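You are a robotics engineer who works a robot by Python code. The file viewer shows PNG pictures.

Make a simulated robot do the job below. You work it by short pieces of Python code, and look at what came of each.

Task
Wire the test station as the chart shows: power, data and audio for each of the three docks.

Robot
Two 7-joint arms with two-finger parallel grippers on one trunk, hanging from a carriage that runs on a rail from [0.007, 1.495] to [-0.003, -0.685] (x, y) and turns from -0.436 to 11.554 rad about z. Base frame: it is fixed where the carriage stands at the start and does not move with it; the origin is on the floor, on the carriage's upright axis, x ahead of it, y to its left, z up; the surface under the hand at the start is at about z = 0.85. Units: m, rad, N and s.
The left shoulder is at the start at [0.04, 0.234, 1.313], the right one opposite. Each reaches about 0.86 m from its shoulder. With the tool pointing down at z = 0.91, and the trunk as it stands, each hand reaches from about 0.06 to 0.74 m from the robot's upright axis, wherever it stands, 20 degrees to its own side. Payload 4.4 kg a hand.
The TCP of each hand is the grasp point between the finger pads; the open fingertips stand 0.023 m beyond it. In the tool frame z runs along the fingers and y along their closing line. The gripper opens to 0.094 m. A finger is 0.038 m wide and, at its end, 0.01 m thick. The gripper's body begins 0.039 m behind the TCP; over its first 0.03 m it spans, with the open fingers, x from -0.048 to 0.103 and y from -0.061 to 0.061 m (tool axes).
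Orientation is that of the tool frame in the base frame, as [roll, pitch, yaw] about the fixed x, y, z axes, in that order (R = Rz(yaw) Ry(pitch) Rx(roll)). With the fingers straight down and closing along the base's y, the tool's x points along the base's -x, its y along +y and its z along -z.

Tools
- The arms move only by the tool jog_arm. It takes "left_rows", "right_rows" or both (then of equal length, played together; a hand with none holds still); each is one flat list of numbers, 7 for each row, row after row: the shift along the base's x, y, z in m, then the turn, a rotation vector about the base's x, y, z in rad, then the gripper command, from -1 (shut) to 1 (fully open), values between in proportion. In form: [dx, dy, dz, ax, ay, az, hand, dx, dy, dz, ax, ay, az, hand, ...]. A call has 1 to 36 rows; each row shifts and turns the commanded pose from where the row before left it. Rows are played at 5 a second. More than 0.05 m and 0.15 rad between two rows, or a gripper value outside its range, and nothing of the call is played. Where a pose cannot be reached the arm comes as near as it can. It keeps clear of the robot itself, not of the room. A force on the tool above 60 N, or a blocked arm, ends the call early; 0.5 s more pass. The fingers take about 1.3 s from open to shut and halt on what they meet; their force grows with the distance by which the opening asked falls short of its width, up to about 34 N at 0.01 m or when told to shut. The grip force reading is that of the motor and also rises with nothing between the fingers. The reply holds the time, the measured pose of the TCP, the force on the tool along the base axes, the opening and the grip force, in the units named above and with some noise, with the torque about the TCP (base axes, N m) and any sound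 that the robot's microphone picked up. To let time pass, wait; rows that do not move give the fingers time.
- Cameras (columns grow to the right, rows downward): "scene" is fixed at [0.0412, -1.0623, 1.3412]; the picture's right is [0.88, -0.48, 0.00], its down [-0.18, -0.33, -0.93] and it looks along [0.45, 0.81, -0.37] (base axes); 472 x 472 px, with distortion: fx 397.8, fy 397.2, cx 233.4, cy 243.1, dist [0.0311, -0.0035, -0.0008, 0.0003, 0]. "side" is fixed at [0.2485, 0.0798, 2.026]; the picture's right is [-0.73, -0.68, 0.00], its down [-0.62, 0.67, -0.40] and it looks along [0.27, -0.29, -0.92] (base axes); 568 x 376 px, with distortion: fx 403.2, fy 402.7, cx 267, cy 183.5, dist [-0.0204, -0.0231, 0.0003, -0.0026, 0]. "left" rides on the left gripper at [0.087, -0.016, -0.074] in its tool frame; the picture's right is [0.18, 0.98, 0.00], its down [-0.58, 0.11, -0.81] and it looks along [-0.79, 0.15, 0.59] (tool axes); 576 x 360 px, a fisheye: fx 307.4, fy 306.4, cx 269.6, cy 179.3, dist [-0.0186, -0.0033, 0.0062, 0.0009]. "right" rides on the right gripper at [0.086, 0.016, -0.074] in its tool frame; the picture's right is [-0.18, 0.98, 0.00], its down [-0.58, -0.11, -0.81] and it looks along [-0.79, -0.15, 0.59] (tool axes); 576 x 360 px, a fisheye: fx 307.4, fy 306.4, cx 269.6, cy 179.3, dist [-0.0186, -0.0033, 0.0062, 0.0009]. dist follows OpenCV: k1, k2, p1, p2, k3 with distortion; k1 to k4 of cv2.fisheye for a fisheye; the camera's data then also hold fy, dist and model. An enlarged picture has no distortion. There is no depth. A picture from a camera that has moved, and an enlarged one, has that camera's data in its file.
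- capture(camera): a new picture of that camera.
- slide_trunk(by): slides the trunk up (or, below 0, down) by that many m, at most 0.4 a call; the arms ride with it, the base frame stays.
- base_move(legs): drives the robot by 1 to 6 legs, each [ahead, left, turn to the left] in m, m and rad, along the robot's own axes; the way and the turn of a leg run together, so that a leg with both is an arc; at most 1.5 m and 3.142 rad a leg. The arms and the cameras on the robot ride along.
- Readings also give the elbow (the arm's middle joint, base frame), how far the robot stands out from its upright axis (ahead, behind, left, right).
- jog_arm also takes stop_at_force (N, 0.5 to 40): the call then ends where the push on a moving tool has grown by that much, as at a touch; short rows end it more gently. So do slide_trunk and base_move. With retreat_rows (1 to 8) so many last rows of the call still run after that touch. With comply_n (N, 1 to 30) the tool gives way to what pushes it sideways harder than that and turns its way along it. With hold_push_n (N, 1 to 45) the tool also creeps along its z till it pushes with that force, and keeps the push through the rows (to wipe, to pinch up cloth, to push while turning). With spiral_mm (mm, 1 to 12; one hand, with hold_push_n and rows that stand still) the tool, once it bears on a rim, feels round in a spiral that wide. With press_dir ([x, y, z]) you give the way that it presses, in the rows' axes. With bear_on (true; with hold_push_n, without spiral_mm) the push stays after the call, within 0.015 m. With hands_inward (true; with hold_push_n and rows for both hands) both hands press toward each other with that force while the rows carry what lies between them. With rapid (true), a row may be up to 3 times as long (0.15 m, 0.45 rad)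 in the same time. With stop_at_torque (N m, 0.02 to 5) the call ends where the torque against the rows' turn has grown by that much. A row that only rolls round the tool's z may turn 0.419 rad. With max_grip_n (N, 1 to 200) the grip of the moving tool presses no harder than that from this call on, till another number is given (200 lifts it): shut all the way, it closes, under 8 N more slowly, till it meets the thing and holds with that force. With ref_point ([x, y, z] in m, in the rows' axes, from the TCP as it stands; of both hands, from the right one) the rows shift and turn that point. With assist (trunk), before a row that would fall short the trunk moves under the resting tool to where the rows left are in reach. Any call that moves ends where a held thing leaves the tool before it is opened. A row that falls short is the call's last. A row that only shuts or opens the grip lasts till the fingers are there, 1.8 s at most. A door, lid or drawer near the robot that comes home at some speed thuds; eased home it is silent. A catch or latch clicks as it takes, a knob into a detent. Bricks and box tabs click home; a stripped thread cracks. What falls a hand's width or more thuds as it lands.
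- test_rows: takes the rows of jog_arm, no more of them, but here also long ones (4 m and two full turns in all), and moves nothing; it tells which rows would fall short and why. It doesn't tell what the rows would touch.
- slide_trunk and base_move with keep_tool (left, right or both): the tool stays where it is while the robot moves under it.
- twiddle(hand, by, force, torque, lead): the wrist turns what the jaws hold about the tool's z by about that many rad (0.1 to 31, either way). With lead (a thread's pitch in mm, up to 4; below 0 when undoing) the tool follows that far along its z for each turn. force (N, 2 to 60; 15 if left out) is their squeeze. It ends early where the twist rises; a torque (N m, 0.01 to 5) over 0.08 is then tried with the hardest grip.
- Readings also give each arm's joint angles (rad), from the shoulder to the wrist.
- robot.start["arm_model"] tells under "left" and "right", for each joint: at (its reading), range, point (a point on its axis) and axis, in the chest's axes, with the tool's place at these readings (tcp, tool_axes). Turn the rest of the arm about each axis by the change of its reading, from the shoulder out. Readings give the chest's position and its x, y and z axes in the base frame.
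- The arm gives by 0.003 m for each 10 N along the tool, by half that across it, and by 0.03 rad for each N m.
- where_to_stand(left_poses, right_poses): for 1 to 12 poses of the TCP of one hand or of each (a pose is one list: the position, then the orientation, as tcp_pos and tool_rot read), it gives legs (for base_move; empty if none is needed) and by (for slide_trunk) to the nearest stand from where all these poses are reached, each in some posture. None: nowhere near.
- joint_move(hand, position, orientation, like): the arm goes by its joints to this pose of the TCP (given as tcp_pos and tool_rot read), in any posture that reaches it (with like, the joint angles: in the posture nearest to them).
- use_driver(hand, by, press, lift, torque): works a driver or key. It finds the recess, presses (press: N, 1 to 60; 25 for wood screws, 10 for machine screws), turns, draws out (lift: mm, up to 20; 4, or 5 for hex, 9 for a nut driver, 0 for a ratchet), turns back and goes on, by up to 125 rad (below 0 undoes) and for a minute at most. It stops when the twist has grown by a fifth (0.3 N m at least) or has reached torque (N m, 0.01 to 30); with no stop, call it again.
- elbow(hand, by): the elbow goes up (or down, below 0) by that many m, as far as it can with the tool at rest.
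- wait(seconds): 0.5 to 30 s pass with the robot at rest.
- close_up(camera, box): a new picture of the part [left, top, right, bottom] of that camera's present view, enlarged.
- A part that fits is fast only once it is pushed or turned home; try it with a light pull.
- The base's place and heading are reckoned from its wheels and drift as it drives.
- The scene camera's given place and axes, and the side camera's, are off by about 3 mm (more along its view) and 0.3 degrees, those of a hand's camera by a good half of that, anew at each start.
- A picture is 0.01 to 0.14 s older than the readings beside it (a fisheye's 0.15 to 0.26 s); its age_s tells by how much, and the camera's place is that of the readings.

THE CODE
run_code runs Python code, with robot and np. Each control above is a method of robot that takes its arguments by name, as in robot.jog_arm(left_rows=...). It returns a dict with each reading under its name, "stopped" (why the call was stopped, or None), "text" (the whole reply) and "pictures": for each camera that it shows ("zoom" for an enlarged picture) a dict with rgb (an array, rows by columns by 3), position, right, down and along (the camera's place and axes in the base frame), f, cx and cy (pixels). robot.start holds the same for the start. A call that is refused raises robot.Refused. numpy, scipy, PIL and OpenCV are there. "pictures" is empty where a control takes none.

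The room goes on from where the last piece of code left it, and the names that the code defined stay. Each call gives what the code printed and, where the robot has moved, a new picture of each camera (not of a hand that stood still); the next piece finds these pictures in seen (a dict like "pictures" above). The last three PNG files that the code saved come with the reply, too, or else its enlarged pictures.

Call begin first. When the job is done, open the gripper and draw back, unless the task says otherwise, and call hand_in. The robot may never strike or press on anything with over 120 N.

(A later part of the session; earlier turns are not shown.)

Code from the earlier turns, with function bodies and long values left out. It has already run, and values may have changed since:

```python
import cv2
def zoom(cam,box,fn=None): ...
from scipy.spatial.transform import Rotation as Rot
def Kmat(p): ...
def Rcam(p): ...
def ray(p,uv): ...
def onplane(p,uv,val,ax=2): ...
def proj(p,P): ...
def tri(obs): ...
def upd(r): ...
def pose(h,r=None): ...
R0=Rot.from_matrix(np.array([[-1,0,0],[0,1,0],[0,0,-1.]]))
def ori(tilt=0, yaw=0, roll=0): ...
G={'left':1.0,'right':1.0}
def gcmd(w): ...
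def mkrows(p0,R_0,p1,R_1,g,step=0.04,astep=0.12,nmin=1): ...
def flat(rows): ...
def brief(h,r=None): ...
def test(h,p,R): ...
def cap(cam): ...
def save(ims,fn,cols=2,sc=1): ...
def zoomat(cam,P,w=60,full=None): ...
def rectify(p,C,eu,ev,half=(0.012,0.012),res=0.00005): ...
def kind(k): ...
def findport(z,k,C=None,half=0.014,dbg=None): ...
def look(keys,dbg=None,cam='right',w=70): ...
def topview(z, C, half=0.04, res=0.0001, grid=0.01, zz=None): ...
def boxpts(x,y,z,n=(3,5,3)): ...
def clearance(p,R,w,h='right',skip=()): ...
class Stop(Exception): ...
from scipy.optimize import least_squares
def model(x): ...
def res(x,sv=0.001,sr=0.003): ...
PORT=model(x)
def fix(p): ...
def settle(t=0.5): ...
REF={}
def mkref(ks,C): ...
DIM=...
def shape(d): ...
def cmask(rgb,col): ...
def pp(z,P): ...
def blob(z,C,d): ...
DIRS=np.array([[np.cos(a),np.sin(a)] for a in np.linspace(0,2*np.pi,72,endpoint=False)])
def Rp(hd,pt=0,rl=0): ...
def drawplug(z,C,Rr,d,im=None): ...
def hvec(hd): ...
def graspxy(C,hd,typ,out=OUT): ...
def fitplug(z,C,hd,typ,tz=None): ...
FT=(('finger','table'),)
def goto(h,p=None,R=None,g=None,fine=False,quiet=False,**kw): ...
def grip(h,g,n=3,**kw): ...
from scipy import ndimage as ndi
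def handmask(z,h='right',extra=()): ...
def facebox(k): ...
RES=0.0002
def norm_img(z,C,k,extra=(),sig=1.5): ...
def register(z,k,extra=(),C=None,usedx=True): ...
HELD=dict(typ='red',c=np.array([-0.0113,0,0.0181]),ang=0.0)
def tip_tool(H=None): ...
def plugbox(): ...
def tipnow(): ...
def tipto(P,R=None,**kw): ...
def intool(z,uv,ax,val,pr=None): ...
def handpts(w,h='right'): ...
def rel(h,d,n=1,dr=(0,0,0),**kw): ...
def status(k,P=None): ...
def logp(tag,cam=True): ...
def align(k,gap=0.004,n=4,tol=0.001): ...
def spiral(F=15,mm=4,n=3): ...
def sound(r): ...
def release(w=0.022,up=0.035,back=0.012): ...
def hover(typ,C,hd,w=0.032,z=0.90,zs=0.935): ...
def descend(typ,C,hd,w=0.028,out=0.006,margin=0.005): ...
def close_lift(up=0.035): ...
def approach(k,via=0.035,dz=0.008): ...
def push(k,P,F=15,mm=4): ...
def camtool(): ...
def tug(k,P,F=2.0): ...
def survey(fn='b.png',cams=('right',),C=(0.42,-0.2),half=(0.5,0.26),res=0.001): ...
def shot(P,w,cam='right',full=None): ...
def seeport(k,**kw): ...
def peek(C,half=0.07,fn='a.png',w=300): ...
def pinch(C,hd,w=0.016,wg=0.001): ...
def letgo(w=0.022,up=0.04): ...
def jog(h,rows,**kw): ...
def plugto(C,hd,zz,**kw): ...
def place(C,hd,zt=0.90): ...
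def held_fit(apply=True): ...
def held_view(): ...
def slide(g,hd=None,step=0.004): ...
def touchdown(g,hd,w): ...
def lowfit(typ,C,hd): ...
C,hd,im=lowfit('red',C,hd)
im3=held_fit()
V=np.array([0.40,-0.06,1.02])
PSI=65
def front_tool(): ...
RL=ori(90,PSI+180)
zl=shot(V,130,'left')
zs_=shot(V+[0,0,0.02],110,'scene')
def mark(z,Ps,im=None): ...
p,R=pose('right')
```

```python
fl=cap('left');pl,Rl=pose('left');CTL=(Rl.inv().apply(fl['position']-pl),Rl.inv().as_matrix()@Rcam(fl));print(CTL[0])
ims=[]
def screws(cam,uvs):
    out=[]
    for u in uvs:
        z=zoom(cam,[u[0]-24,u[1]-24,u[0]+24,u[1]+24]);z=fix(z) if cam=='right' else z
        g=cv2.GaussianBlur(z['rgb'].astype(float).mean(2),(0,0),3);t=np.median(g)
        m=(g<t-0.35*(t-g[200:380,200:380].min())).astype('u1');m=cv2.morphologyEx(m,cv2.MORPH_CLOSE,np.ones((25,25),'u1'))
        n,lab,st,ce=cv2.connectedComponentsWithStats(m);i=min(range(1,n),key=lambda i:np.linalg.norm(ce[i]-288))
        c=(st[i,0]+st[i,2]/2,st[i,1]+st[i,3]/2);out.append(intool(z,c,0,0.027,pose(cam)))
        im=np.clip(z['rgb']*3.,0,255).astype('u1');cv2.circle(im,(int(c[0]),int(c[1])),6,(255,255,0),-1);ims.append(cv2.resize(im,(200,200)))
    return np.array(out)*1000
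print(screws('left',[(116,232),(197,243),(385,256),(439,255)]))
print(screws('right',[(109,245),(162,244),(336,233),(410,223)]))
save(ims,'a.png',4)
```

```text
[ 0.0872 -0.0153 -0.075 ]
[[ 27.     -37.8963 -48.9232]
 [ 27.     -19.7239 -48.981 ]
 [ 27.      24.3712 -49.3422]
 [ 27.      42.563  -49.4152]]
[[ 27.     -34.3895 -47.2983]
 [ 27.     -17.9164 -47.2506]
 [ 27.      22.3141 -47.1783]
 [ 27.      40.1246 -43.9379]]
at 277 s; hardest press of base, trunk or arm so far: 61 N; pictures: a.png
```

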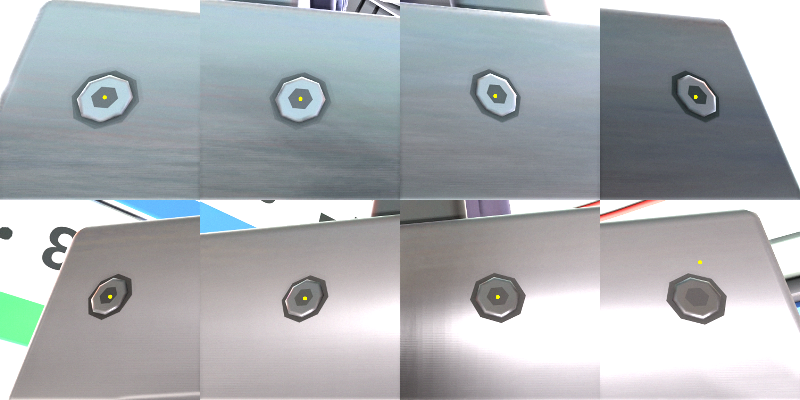

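```python
def leftsee():
    # plug pose seen by the left camera, as a lateral / along-view offset from the kinematic guess
    p,R=pose('right');d=DIM[HELD['typ']];C=p+R.apply(HELD['c']);Rr=R*R0.inv()*Rot.from_euler('y',HELD['ang'],degrees=True)
    z=shot(C,130,'left');pts,s=blob(z,C,d);hm=(pts@DIRS.T).max(0)+1;sh=shape(d)
    e1=Rr.apply([0,1,0]);e2=Rr.apply([0,0,1])
    f=lambda v:((pp(z,C+(v[0]*e1+v[1]*e2)/1e3+Rr.apply(sh))@DIRS.T).max(0)-hm)/s*1000
    so=least_squares(f,[0.1,0.1],loss='soft_l1',f_scale=0.3);C2=C+(so.x[0]*e1+so.x[1]*e2)/1e3
    pl,Rl=pose('left');print('  left sees offset',so.x.round(1),'plug in left tool',(Rl.inv().apply(C2-pl)*1000).round(1),'kin',(Rl.inv().apply(C-pl)*1000).round(1))
    return Rl.inv().apply(C2-pl),Rl.inv().apply(C-pl),drawplug(z,C2,Rr,d)
grip('left',gcmd(0.022),3);settle()
a,b,im=leftsee()
pl,Rl=pose('left')
goto('left',pl+Rl.apply([b[0],(a[1]+b[1])/2,b[2]-0.023-0.0125-0.002]),RL,step=0.01)
a,b,im=leftsee()
r=rel('left',-hvec(PSI)*0.018,18,stop_at_force=2.5);print(r['stopped']);settle();brief('left');brief('right')
a,b,im2=leftsee()
zt=shot(V,60,'side')
save([im,im2,zt],'a.png',3)
```

```text
left sees offset [-2.7 -0.2] plug in left tool [ 0.8  3.7 67.9] kin [ 0.6  1.  67.9]
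left t=280.2 [ 0.4121 -0.0406  1.0157] tilt/roll/yaw [  90.1    0.1 -115. ] F [-0.6, -0.2, 0.1] w 0.0222 g 0.0 
  left sees offset [-1.8  2. ] plug in left tool [-3.6  1.7 38.3] kin [-1.6 -0.1 38.3]
stopped in row 15 (left hand): the force on the tool changed by as much as was asked (hand on the other arm); the commanded pose now lies on the row's line, as far along as the tool got
left t=284.3 [ 0.4078 -0.0517  1.0142] tilt/roll/yaw [  90.1    0.1 -114.9] F [0.0, 0.1, 0.0] w 0.0222 g 0.0 
right t=284.3 [ 0.3879 -0.0887  1.0342] tilt/roll/yaw [-0.1 -0.4 65. ] F [-0.5, 0.2, 0.3] w 0.0096 g 33.6 
  left sees offset [-4.9  2.2] plug in left tool [-4.5  2.6 25. ] kin [-2.2 -2.3 25. ]
at 284 s; hardest press of base, trunk or arm so far: 61 N; pictures: scene, left, side, a.png
```

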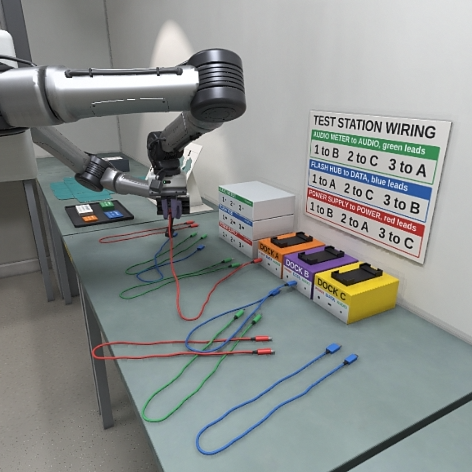

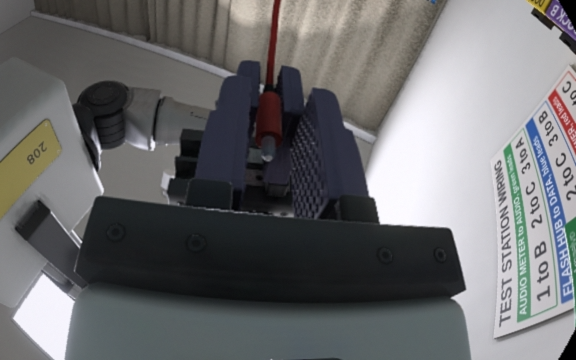

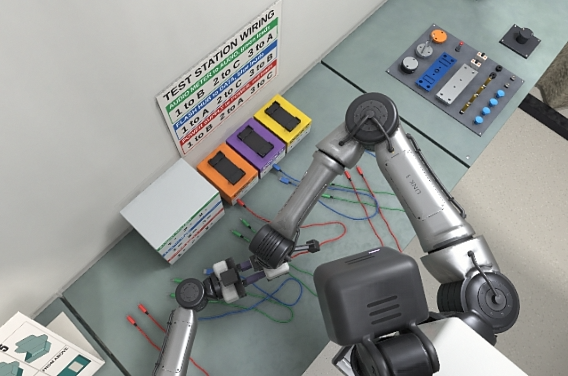

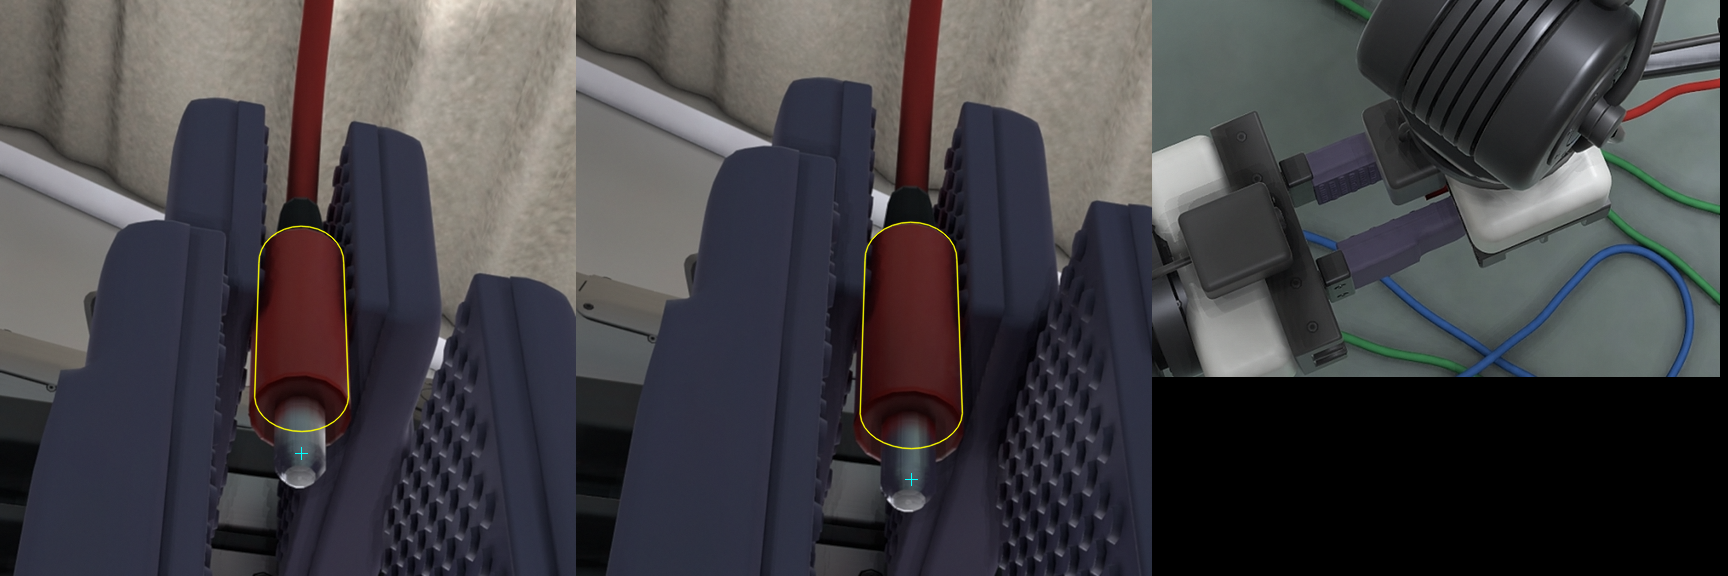

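```python
rel('left',hvec(PSI)*0.0015,1);settle()
r=grip('left',-1,8,comply_n=2);settle();brief('left');brief('right');print(r['stopped'])
a,b,im=leftsee()
p0,R_0=pose('right');Cw=p0+R_0.apply(HELD['c'])
save([im],'a.png')
```

```text
left t=288.1 [ 0.4064 -0.0502  1.0149] tilt/roll/yaw [  89.8    0.  -115.3] F [-1.4, 0.0, 0.4] w 0.0096 g 33.9 
right t=288.1 [ 0.3881 -0.0888  1.0342] tilt/roll/yaw [-0.3 -0.4 65. ] F [1.7, -1.5, 0.5] w 0.0096 g 34.2 
None
  left sees offset [-3.3  0.4] plug in left tool [-2.   3.3 25.8] kin [-1.6  0.  25.8]
at 288 s; hardest press of base, trunk or arm so far: 61 N; pictures: scene, left, side, a.png
```

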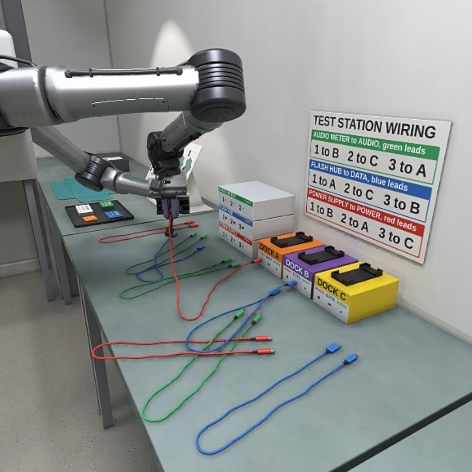

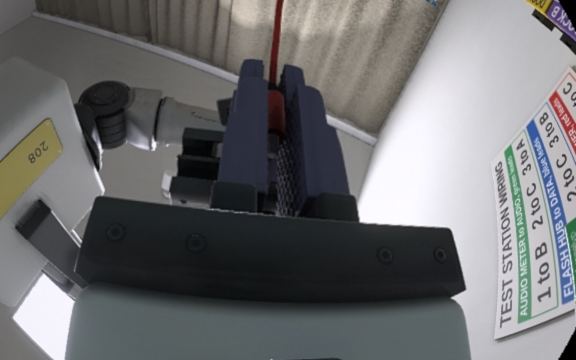

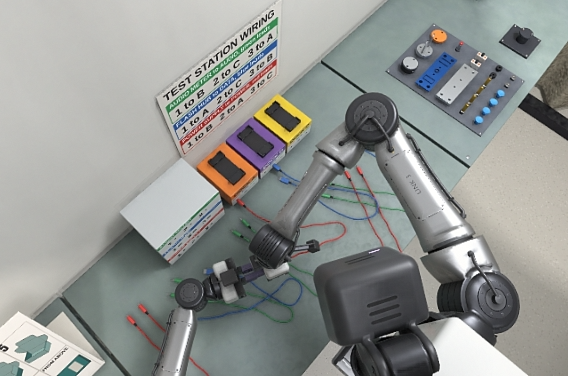

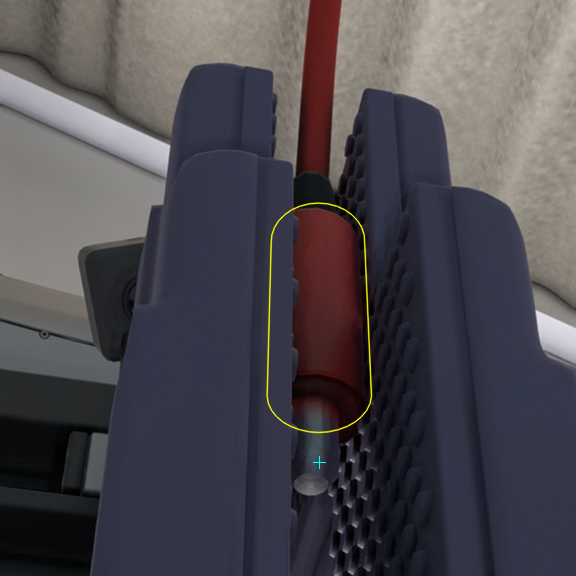

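```python
def cfor(a,out,dn,typ):
    a=np.radians(a);u=np.array([-np.cos(a),0,np.sin(a)]);n=np.array([-np.sin(a),0,-np.cos(a)])
    return np.array([-0.019,0,0.023])+(out-DIM[typ]['L']/2)*u+dn*n
ANG=22
def retilt(Cw,out=0.0115,dn=0.0015):
    typ=HELD['typ']
    grip('right',gcmd(DIM[typ]['W']+0.011),4);settle()
    c=cfor(ANG,out,dn,typ);R=ori(ANG,PSI);p=Cw-R.apply(c)
    p0,R_0=pose('right');goto('right',p0-hvec(PSI)*0.004,quiet=True)
    goto('right',p-hvec(PSI)*0.004,R,quiet=True,astep=0.06)
    goto('right',p,R,fine=True);brief('left')
    z=shot(Cw,110);p,R=z['tcp']['right']
    HELD.update(ang=ANG,c=R.inv().apply(Cw-p));print('  c',HELD['c']*1000,'wanted',c*1000)
    return drawplug(z,Cw,Rp(PSI),DIM[typ])
im=retilt(Cw)
save([im,shot(Cw,130,'left')],'a.png')
```

```text
right t=297.4 [ 0.3853 -0.0975  1.0295] tilt/roll/yaw [21.6 -0.4 64.9] F [0.7, -0.2, -0.3] w 0.0214 g 0.1 
left t=297.4 [ 0.4066 -0.0503  1.0149] tilt/roll/yaw [  89.8    0.  -115.2] F [0.0, 0.6, -0.5] w 0.0096 g 33.8 
  c [-19.1363  -1.1546  21.9871] wanted [-18.6347   0.      21.2346]
at 297 s; hardest press of base, trunk or arm so far: 61 N; pictures: scene, right, left, side, a.png
```

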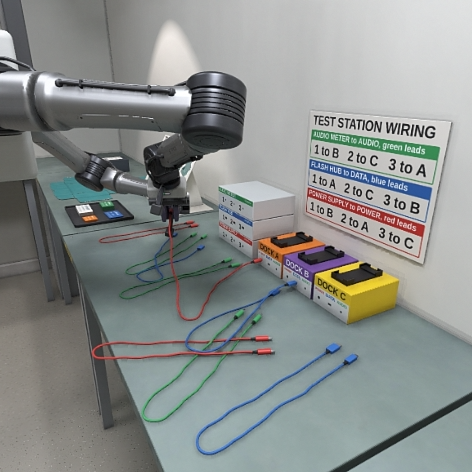

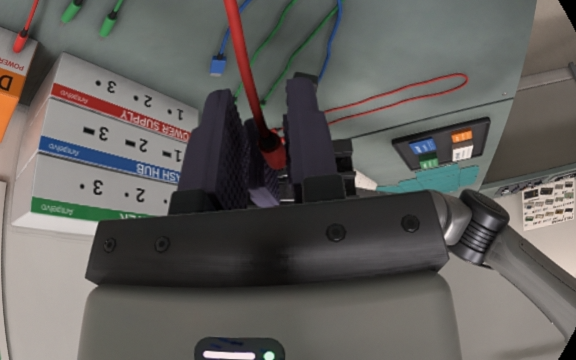

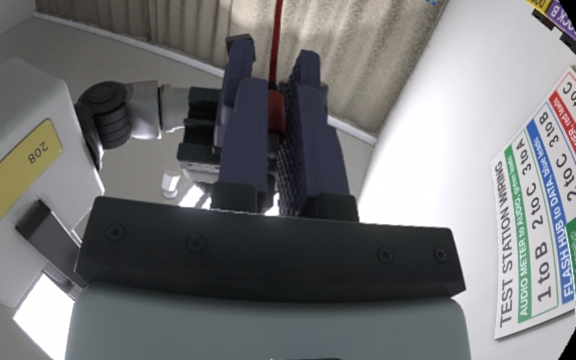

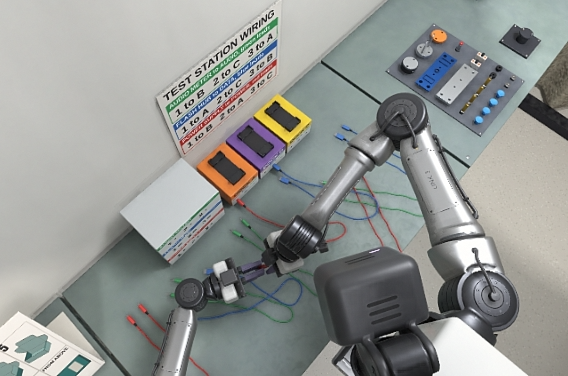

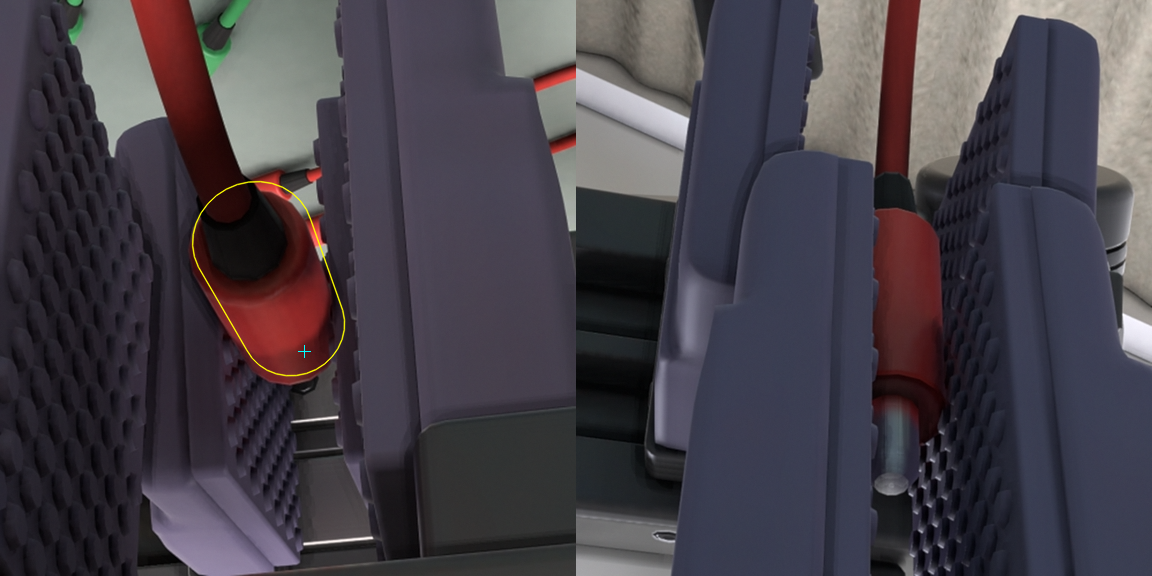

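```python
def takeback():
    r=grip('right',-1,8);settle();brief('right');brief('left')
    grip('left',gcmd(0.032),4);settle()
    a,b,im=leftsee()
    goto('left',V+hvec(PSI)*0.11,RL,step=0.015,quiet=True)
    return im
def leftpark(): goto('left',[0.40,0.26,1.12],RL,quiet=True)
HELD['c']=HELD['c']*[1,0,1]+[0,0,-0.0006]
im=takeback();leftpark()
im2=held_view()
tipto([0.52,-0.05,0.97],ori(ANG,20),step=0.025)
tipto([0.585,-0.03,0.91],ori(ANG,0),step=0.02)
P,dbg=seeport('p2',usedx=False)
print(clearance(PORT['p2']+[0.0085,0,0]-ori(ANG).apply(tip_tool()),ori(ANG),0.01))
save([im,im2],'a.png');save([dbg],'b.png')
```

```text
right t=300.1 [ 0.3854 -0.0976  1.0294] tilt/roll/yaw [21.6 -0.4 64.9] F [0.4, -0.1, -0.6] w 0.0093 g 33.6 
left t=300.1 [ 0.4066 -0.0503  1.0149] tilt/roll/yaw [  89.8    0.1 -115.3] F [-0.9, 0.4, 0.9] w 0.0096 g 33.8 
  left sees offset [-1.4  0.9] plug in left tool [-2.7  2.3 26.1] kin [-1.8  0.9 26.1]
  held dz -2.3 mm
right t=309.4 [ 0.4756 -0.0631  0.98  ] tilt/roll/yaw [22.2 -0.2 20.2] F [0.5, -0.5, 0.0] w 0.0093 g 34.2 
right t=311.2 [ 0.5375 -0.032   0.9233] tilt/roll/yaw [21.7  0.4 -0.2] F [-0.6, -0.2, -0.1] w 0.0093 g 33.7 
  port p2 shift [-0.3  0.2  1.5] port-tip mm [ 36.7   1.8 -37.8] 14654 0.022 0.92
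(0.0076, 'finger', 'table')
at 311 s; hardest press of base, trunk or arm so far: 61 N; pictures: scene, right, left, side, a.png, b.png
```

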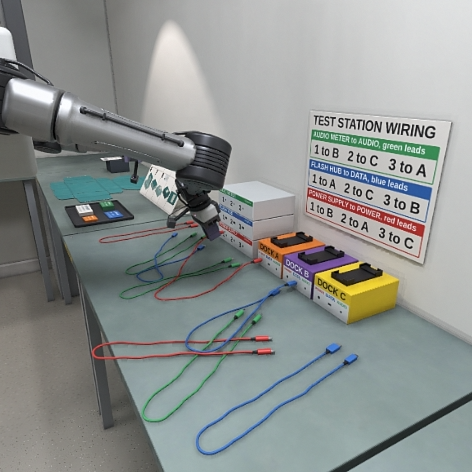

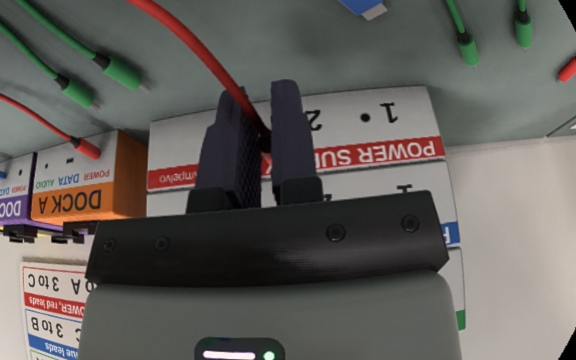

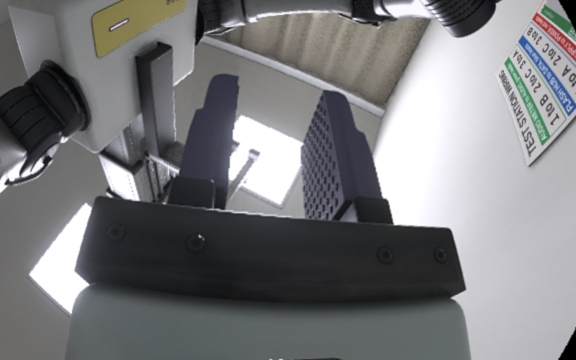

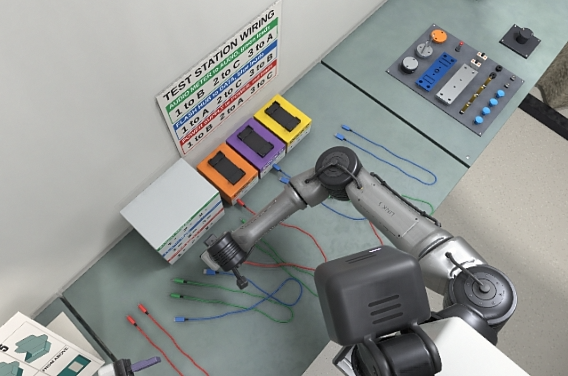

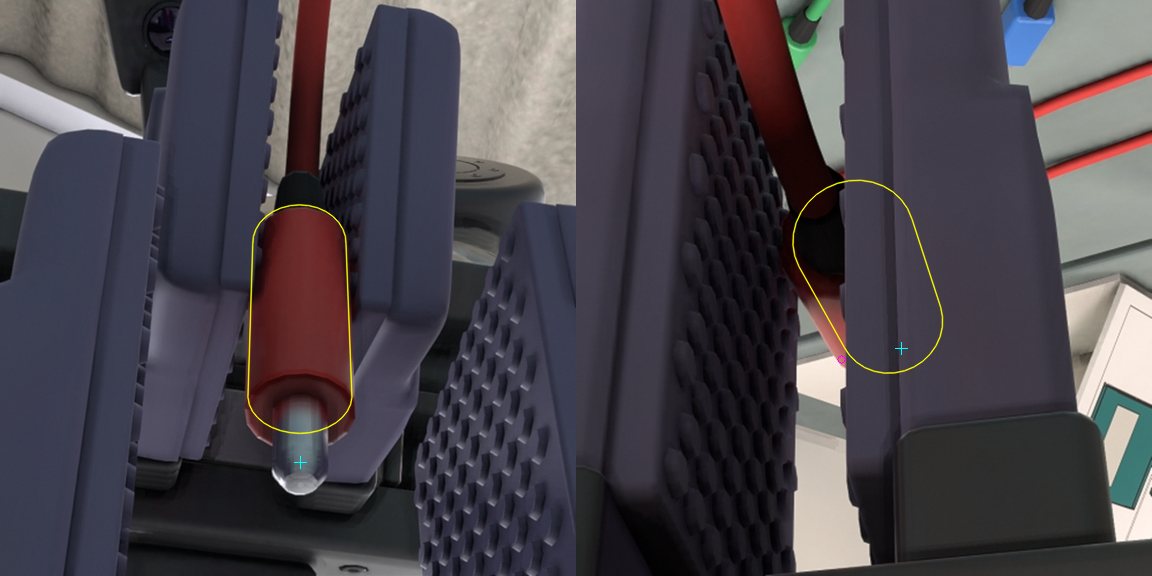

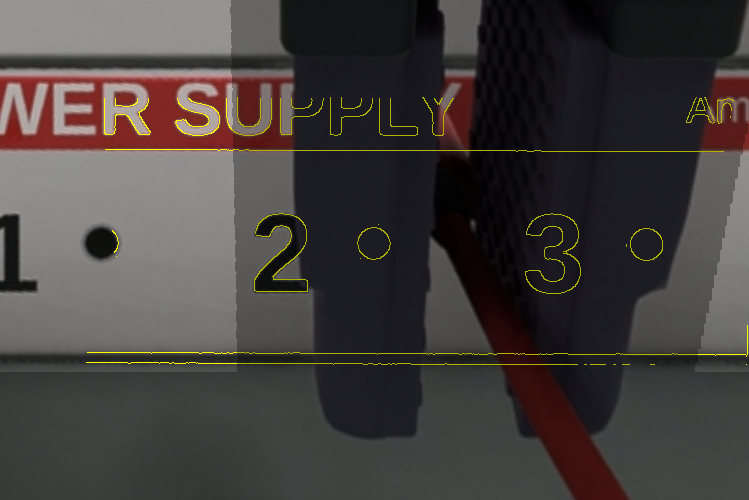

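```python
def handmask(z,h='right',extra=()):
    p,R=z['tcp'][h];w=z['w'][h];m=np.zeros(z['rgb'].shape[:2],np.uint8)
    parts=[boxpts((-.0205,.0205),(s*(w/2-.002),s*(w/2+t)),zr,(2,2,2)) for s in(1,-1) for t,zr in((.0155,(-.039,-.025)),(.0138,(-.025,.025)))]+[boxpts((-.028,.028),(-.05,.05),(-.055,-.0375),(2,2,2))]+list(extra)
    for P in parts:
        u=np.clip(pp(z,p+R.apply(P)),-5000,5000);cv2.fillConvexPoly(m,cv2.convexHull(u.astype(np.int32)),1)
    return m
YC=-0.0007
HELD['c'][1]=YC
P,dbg=approach('p2',via=0.02,dz=0.012)
save([dbg],'b.png')
d,snap=push('p2',P)
P2,_=seeport('p2',usedx=False)
```

```text
port p2 shift [-0.7  0.5  0.2] port-tip mm [ 7.4  0.8 -1.1] 19899 0.016 0.88
  port p2 shift [-0.1 -0.3 -0.5] port-tip mm [ 4.7 -0.4  0.1] 19336 0.021 0.86
   >> the right tool went since the first touch: [0.007, 0.0005, 0.001]
   >> heard: snap
   stopped in row 3 (right hand): it sank and bears again, or is held from two sides; the commanded pose is now the measured one
  tip-port mm [ 5.   1.4 -0.2] F [-3.2, -0.9, 0.6] T [-0.02, 0.1, -0.05] w 0.0093
  port p2 shift [-0.4  0.4  0.6] port-tip mm [-6.  -0.8  0.3] 23861 0.02 0.87
at 320 s; hardest press of base, trunk or arm so far: 61 N; pictures: scene, right, side, b.png
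```

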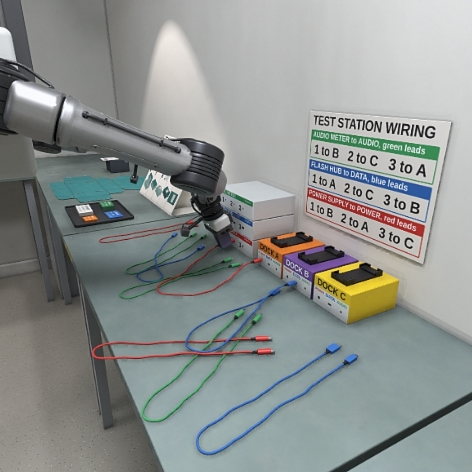

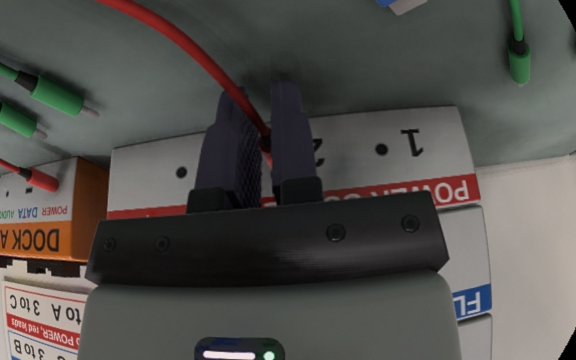

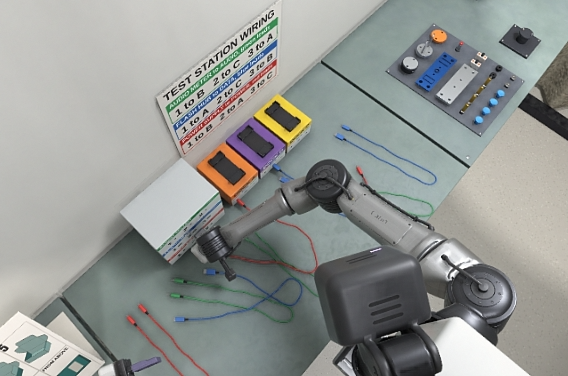

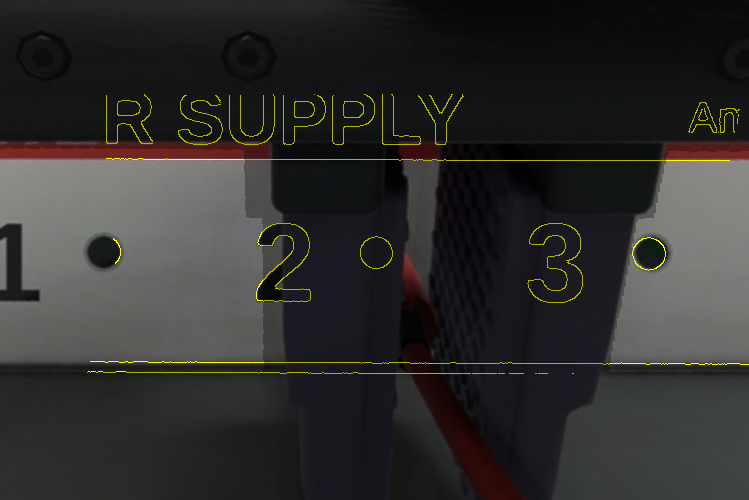

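```python
YC=-0.0012
for k in PORT:
    if k[0] in 'pad': pass
print(tug('p2',P))
release()
goto('right',[0.55,-0.04,0.93],ori(10,10),g=gcmd(0.07),quiet=True)
z=shot(PORT['p2']+[-0.012,0,0],80)
C,hd,im=hover('C',[0.492,0.168],42)
save([z,im],'a.png')
```

```text
tug: F [ 2.61 -0.66 -0.2 ] moved 0.0 mm
True
plug [0.4905 0.1655 0.854 ] 42.6 rms 0.24
at 338 s; hardest press of base, trunk or arm so far: 61 N; pictures: scene, right, left, side, a.png
```

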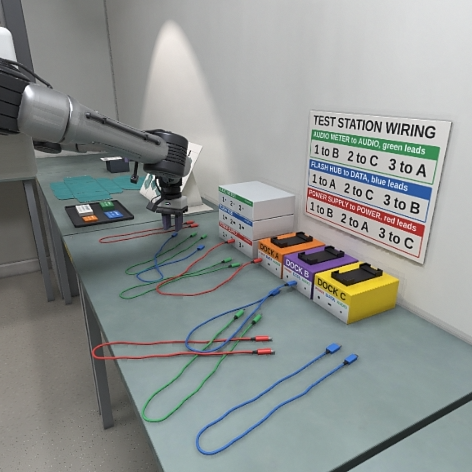

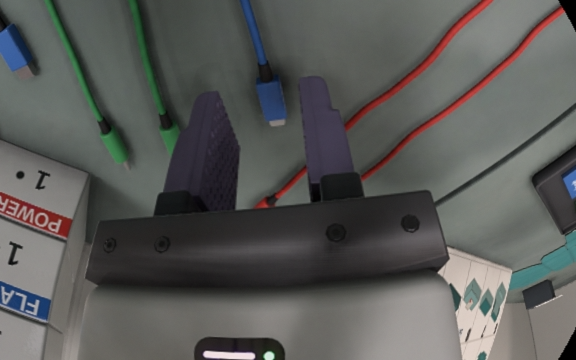

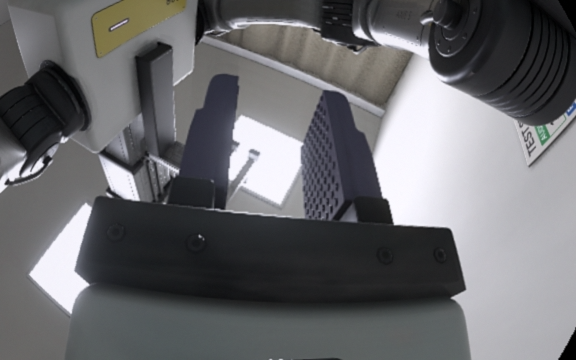

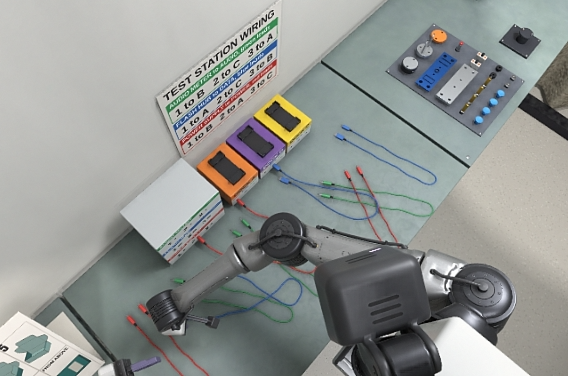

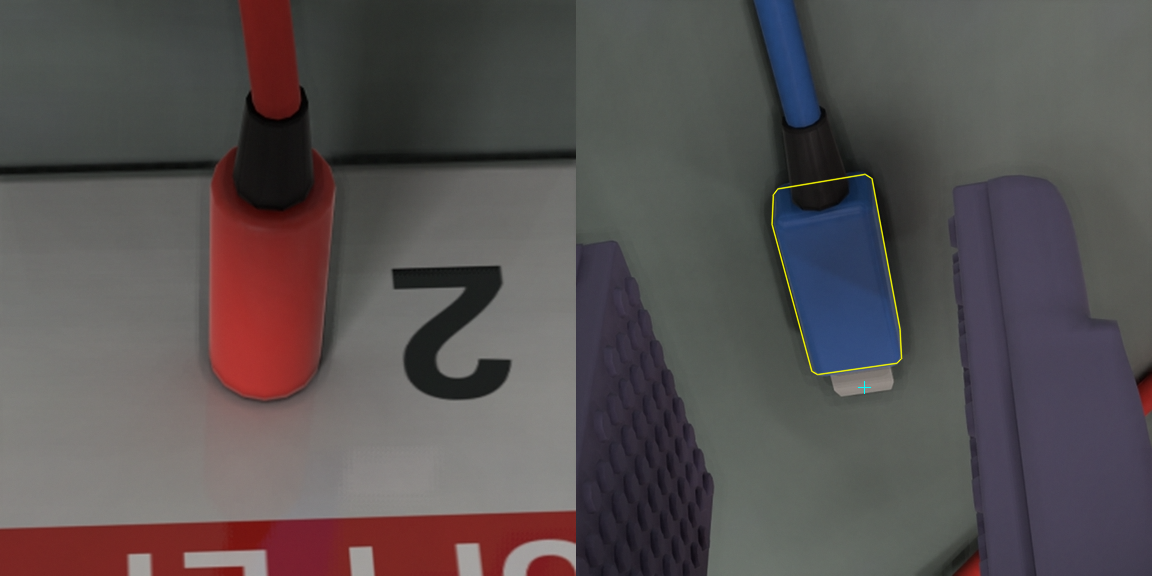

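```python
def leftpark(): goto('left',[0.38,0.38,1.20],RL,quiet=True)
leftpark()
def pickup(typ,C,hd,w=0.028,out=0.006,margin=0.005):
    C,hd,im=descend(typ,C,hd,w,out,margin)
    C,hd,im=lowfit(typ,C,hd)
    grip('right',-1,6);p,R=pose('right');HELD['c'][1]=YC
    goto('right',p+[-0.002,0,0.035],skip=FT,step=0.01,margin=0.001)
    return [im,held_fit(apply=not DIM[typ]['rnd'])]
ims=pickup('C',C,hd)
tipto([0.50,0.05,0.95],ori(0,15),step=0.025,quiet=True)
tipto([0.54,-0.22,0.94],ori(0,-5),step=0.025,quiet=True)
P,dbg=approach('Ad',via=0.025,dz=0.02)
save(ims,'a.png');save([dbg],'b.png')
```

```text
low: tool [-9.4  0.5 25.9] out 2.7 hd 42.6 rms 0.26
  low: tool [-11.4  -0.2  22.8] out 4.6 hd 42.2 rms 0.32
right t=345.0 [0.4817 0.1559 0.8725] tilt/roll/yaw [-0.1  0.  42.2] F [-0.1, -1.3, 2.8] w 0.0284 g 0.0 
  down: tool [-13.3   1.4  19.5] out 6.6 hd 43.0 rms 0.22 Fz [-0.83, -0.63, 3.23]
  down: tool [-11.3  -0.2  19.5] out 4.6 hd 42.4 rms 0.31
right t=348.7 [0.4789 0.1541 0.9082] tilt/roll/yaw [-0.1  0.  42.2] F [-0.8, 0.4, -0.1] w 0.0106 g 33.9 
  held dz 0.3 mm
  port Ad shift [ 0.2  0.5 -0.7] port-tip mm [ 7.7 -3.5 -0.7] 10546 0.069 0.08
  port Ad shift [ 0.   0.8 -0.4] port-tip mm [ 4.2 -1.7  1. ] 11334 0.074 0.08
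  port Ad shift [ 13.    0.3 -12.1] port-tip mm [ 17.8   1.6 -10. ] 10487 0.055 0.03
  port Ad shift [-0.  19.2 -0.8] port-tip mm [-0.5 17.1 11.1] 9955 0.0 0.0
at 361 s; hardest press of base, trunk or arm so far: 61 N; pictures: scene, right, left, side, a.png, b.png
```

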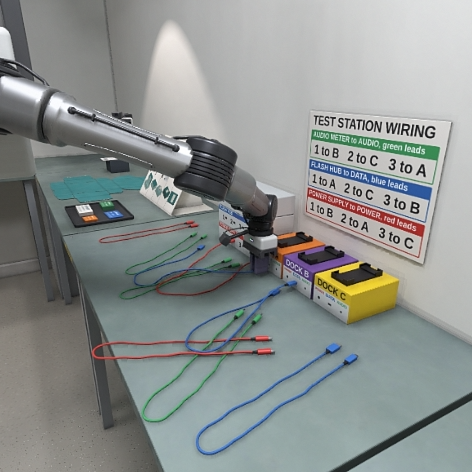

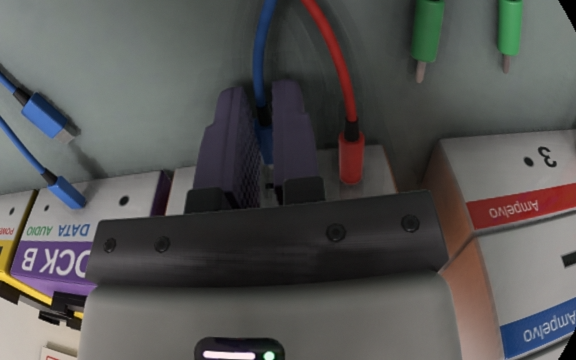

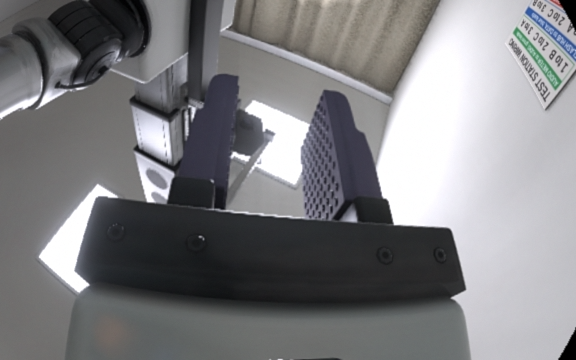

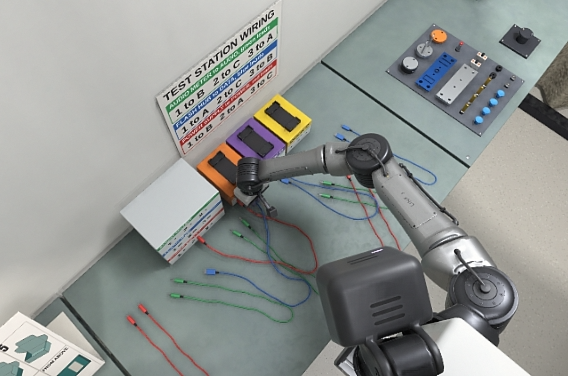

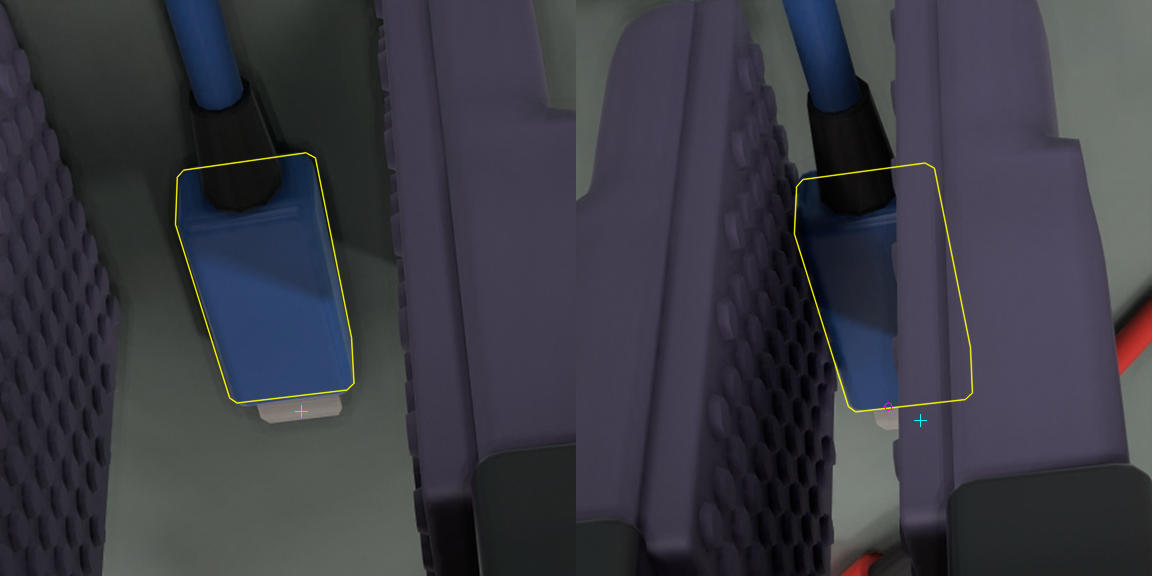

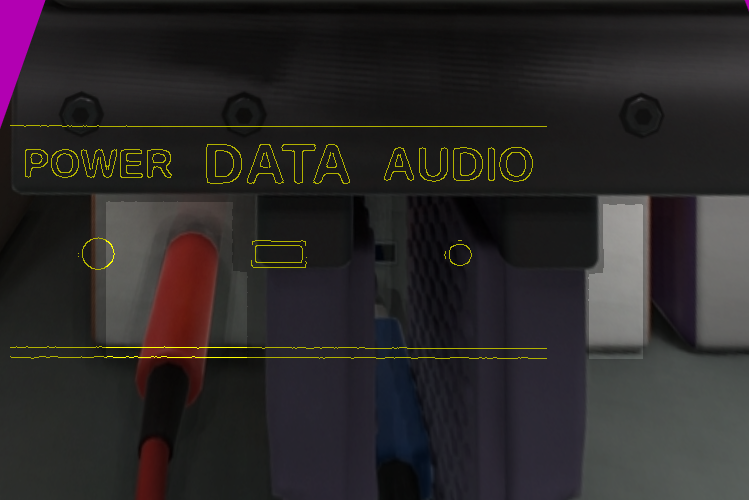

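```python
r=settle();brief('right');print(r['right_mean force'])
rel('right',[-0.010,0,0],3);settle()
OCC={'Ap':'red','Bd':'C','p2':'red'}
def facebox(k):
    j='pda'.index(k[1]) if k[0] in 'ABC' else int(k[1])-1
    if k[0] in 'ABC': return (-0.0235-j*0.0363,0.0955-j*0.0363,-0.045,0.0225)
    return (-0.056-j*0.0548,0.1655-j*0.0548,-0.034 if k[0]=='a' else -0.06,0.025 if k[0]=='p' else 0.05)
HF=(0.1,0.05)
def norm_img(z,C,k,extra=(),sig=1.5,cur=False):
    im,_=rectify(z,C,[0,-1,0],[0,0,-1],HF,RES)
    hm=handmask(z,'right',extra)
    if cur:
        for q,t in OCC.items():
            if q==k or abs(PORT[q][1]-PORT[k][1])>0.13: continue
            d=DIM[t];P=PORT[q]+boxpts((-0.04,0.001),(-d['W']/2-.003,d['W']/2+.003),(-d['H']/2-.003,d['H']/2+.003),(2,2,2))
            cv2.fillConvexPoly(hm,cv2.convexHull(np.clip(pp(z,P),-5000,5000).astype(np.int32)),1)
    zz=dict(z);zz['rgb']=np.repeat(((1-hm)*100)[...,None],3,2).astype(np.uint8)
    mm,_=rectify(zz,C,[0,-1,0],[0,0,-1],HF,RES);m=(mm[...,1]>95)
    nv,nu=m.shape;U,V_=np.meshgrid((np.arange(nu)-(nu-1)/2)*RES,(np.arange(nv)-(nv-1)/2)*RES)
    b=facebox(k);m&=(U>b[0]-cur*0.003)&(U<b[1]+cur*0.003)&(V_>b[2])&(V_<b[3]+cur*0.003)
    if cur:
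        col=(cmask(im,'r')|cmask(im,'g')|cmask(im,'b'))*(V_>-0.008)*(V_<0.021 if k[0] in 'ad' else 1)
        m&=cv2.dilate(col.astype('u1'),np.ones((15,15),'u1'))==0
    g=np.log(im.astype(np.float32).min(2)*0.5+im.astype(np.float32).mean(2)*0.5+15);mf=m.astype(np.float32)
    bl=lambda s:cv2.GaussianBlur(g*mf,(0,0),s)/(cv2.GaussianBlur(mf,(0,0),s)+1e-6)
    f=(bl(sig)-bl(7))*mf
    return im,f,cv2.erode(m.astype(np.uint8),np.ones((7,7),np.uint8))>0
def register(z,k,extra=(),C=None,usedx=False):
    C=PORT[k] if C is None else C
    ir,fr,mr=norm_img(REF[k][0],REF[k][1],k);ic,fc,mc=norm_img(z,C,k,extra,cur=True)
    n=22;a=(fr*mr).astype('f4');b=np.pad((fc*mc).astype('f4'),n)
    cc=cv2.matchTemplate(b,a,cv2.TM_CCORR);j,i=np.unravel_index(cc.argmax(),cc.shape)
    nv,nu=fr.shape;gy,gx=np.gradient(fr)
    sel=mr&(np.hypot(gx,gy)>0.008);J,I=np.nonzero(sel)
    ok=ndi.map_coordinates(mc.astype('f4'),[J+j-n,I+i-n],order=0)>0;J,I=J[ok],I[ok]
    u=(I-(nu-1)/2)*RES;v=(J-(nv-1)/2)*RES;o=z['position'];t=fr[J,I]
    def samp(x):
        P=C+x[:3]/1000+np.c_[0*u,-u,-v]
        Q=o+(P-o)*((C[0]-o[0])/(P[:,0]-o[0]))[:,None]
        return ndi.map_coordinates(fc,[-(Q[:,2]-C[2])/RES+(nv-1)/2,-(Q[:,1]-C[1])/RES+(nu-1)/2],order=1)
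    f=lambda x:np.r_[samp(x)-t*0.85,x[0]*(0.05 if usedx else 10)]
    so=least_squares(f,[0.01,-(i-n)*0.2+.01,-(j-n)*0.2+.01],loss=lambda z_:np.vstack([np.r_[np.log1p(z_[:-1]),z_[-1]],np.r_[1/(1+z_[:-1]),1],np.r_[-1/(1+z_[:-1])**2,0]]),f_scale=0.08)
    x=so.x;P=C+x[:3]/1000;s=samp(x);hx=np.abs(gx[J,I])>np.abs(gy[J,I])
    cor=lambda m:round(float((s[m]*t[m]).sum()/np.sqrt((s[m]**2).sum()*(t[m]**2).sum()+1e-9)),2)
    Q=o+(P-o)*((C[0]-o[0])/(P[0]-o[0]))
    M=np.float32([[1,0,-(Q[1]-C[1])/RES],[0,1,-(Q[2]-C[2])/RES]])
    rw=cv2.warpAffine(ir,M,(nu,nv));dbg=ic.copy();e=cv2.Canny(cv2.GaussianBlur(rw,(0,0),1),30,60)>0
    dbg[e&cv2.warpAffine(mr.astype('u1'),M,(nu,nv)).astype(bool)]=(255,255,0);dbg[~mc]=(dbg[~mc]*0.7).astype('u1')
    return P,dict(ny=int(hx.sum()),nz=int((~hx).sum()),cy=cor(hx),cz=cor(~hx)),dbg[80:400]
def seeport(k,**kw):
    z=shot(PORT[k]+[0,0,-0.002],300)
    P,info,dbg=register(z,k,plugbox(),**kw)
    p,R=z['tcp']['right'];t=p+R.apply(tip_tool())
    sh=P-PORT[k];bad=''
    if info['cy']<0.55 or info['ny']<300 or abs(sh[1])>0.004: sh[1]=0;bad+=' BAD-y'
    if info['cz']<0.55 or info['nz']<300 or abs(sh[2])>0.004: sh[2]=0;bad+=' BAD-z'
    sh[0]=np.clip(sh[0],-0.002,0.002);P=PORT[k]+sh
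    print('  port',k,'shift',(sh*1000).round(1),'port-tip mm',((P-t)*1000).round(1),info,bad)
    return P+(tipnow()-t),dbg
def align(k,gap=0.005,n=4,tol=0.0011):
    for i in range(n):
        P,dbg=seeport(k); e=P+[-gap,0,0]-tipnow()
        if np.abs(e[1:]).max()<tol and abs(e[0])<0.002: break
        if i<n-1:
            e[1:]*=0.8;e=np.clip(e,-0.006,0.006)
            rel('right',e,2);settle(0.8)
    return P,dbg
im=held_fit(False)
tipto(PORT['Ad']+[-0.008,0,0],quiet=True,skip=FT,margin=0.002,step=0.01)
P,dbg=align('Ad');save([dbg],'b.png')
```

```text
right t=361.9 [ 0.5878 -0.2255  0.881 ] tilt/roll/yaw [-0.8 -0.  -0.4] F [-22.6, -1.5, 7.2] w 0.0106 g 34.5 
[-22.93, -1.48, 7.64]
  held dz 0.1 mm
  port Ad shift [-0.1  1.  -0.4] port-tip mm [ 7.3 -0.4 -3.3] {'ny': 7510, 'nz': 3824, 'cy': 0.91, 'cz': 0.92} 
  port Ad shift [ 0.1  0.7 -0.8] port-tip mm [3.9 0.2 0.8] {'ny': 6298, 'nz': 3777, 'cy': 0.89, 'cz': 0.92}
at 366 s; hardest press of base, trunk or arm so far: 61 N; pictures: scene, right, left, side, b.png
```

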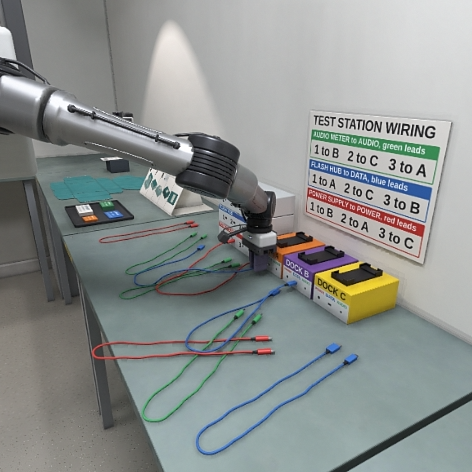

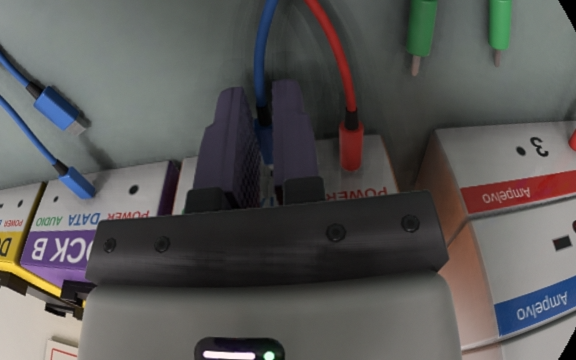

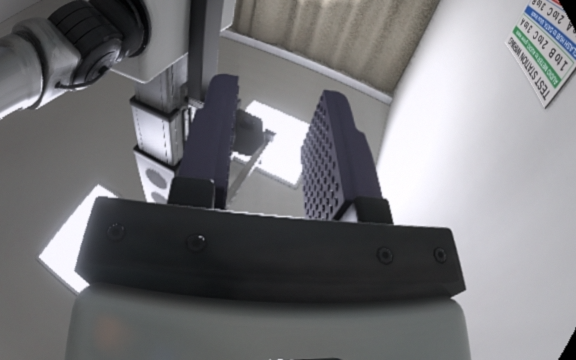

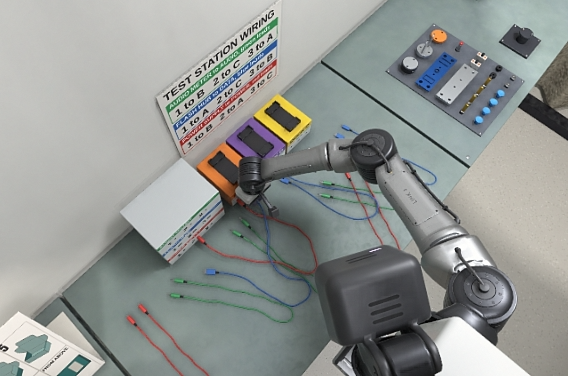

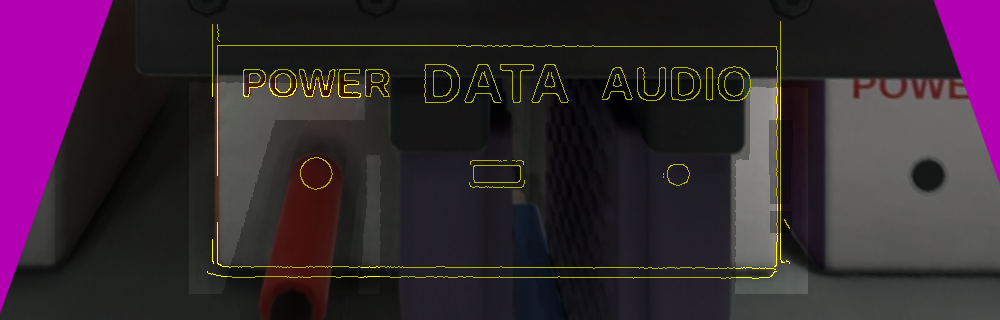

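```python
def finish(k,P,F=15,mm=4):
    d,snap=push(k,P,F,mm)
    if not snap: print('NO SNAP');return None
    seeport(k)
    if not tug(k,P): print('TUG FAILED');return None
    OCC[k]=HELD['typ']
    release()
    y=PORT[k][1];goto('right',[0.55,y-0.008,PORT[k][2]+0.06],ori(10,8),g=gcmd(0.07),quiet=True)
    return shot(PORT[k]+[-0.012,0,0],90)
z=finish('Ad',P)
if z is not None:
    goto('right',[0.50,-0.14,0.96],ori(-5,0),g=1,quiet=True)
    im=peek([0.54,-0.14],0.08,None);save([z,im],'a.png')
```

```text
>> the right tool went since the first touch: [0.0027, 0.0004, 0.0001]
   stopped in row 3 (right hand): it sank and bears again, or is held from two sides; the commanded pose is now the measured one
  tip-port mm [ 3.3 -0.1 -0.2] F [-4.4, -0.3, -1.1] T [-0.01, -0.09, 0.01] w 0.0106
NO SNAP
at 378 s; hardest press of base, trunk or arm so far: 61 N; pictures: scene, right, left, side
```

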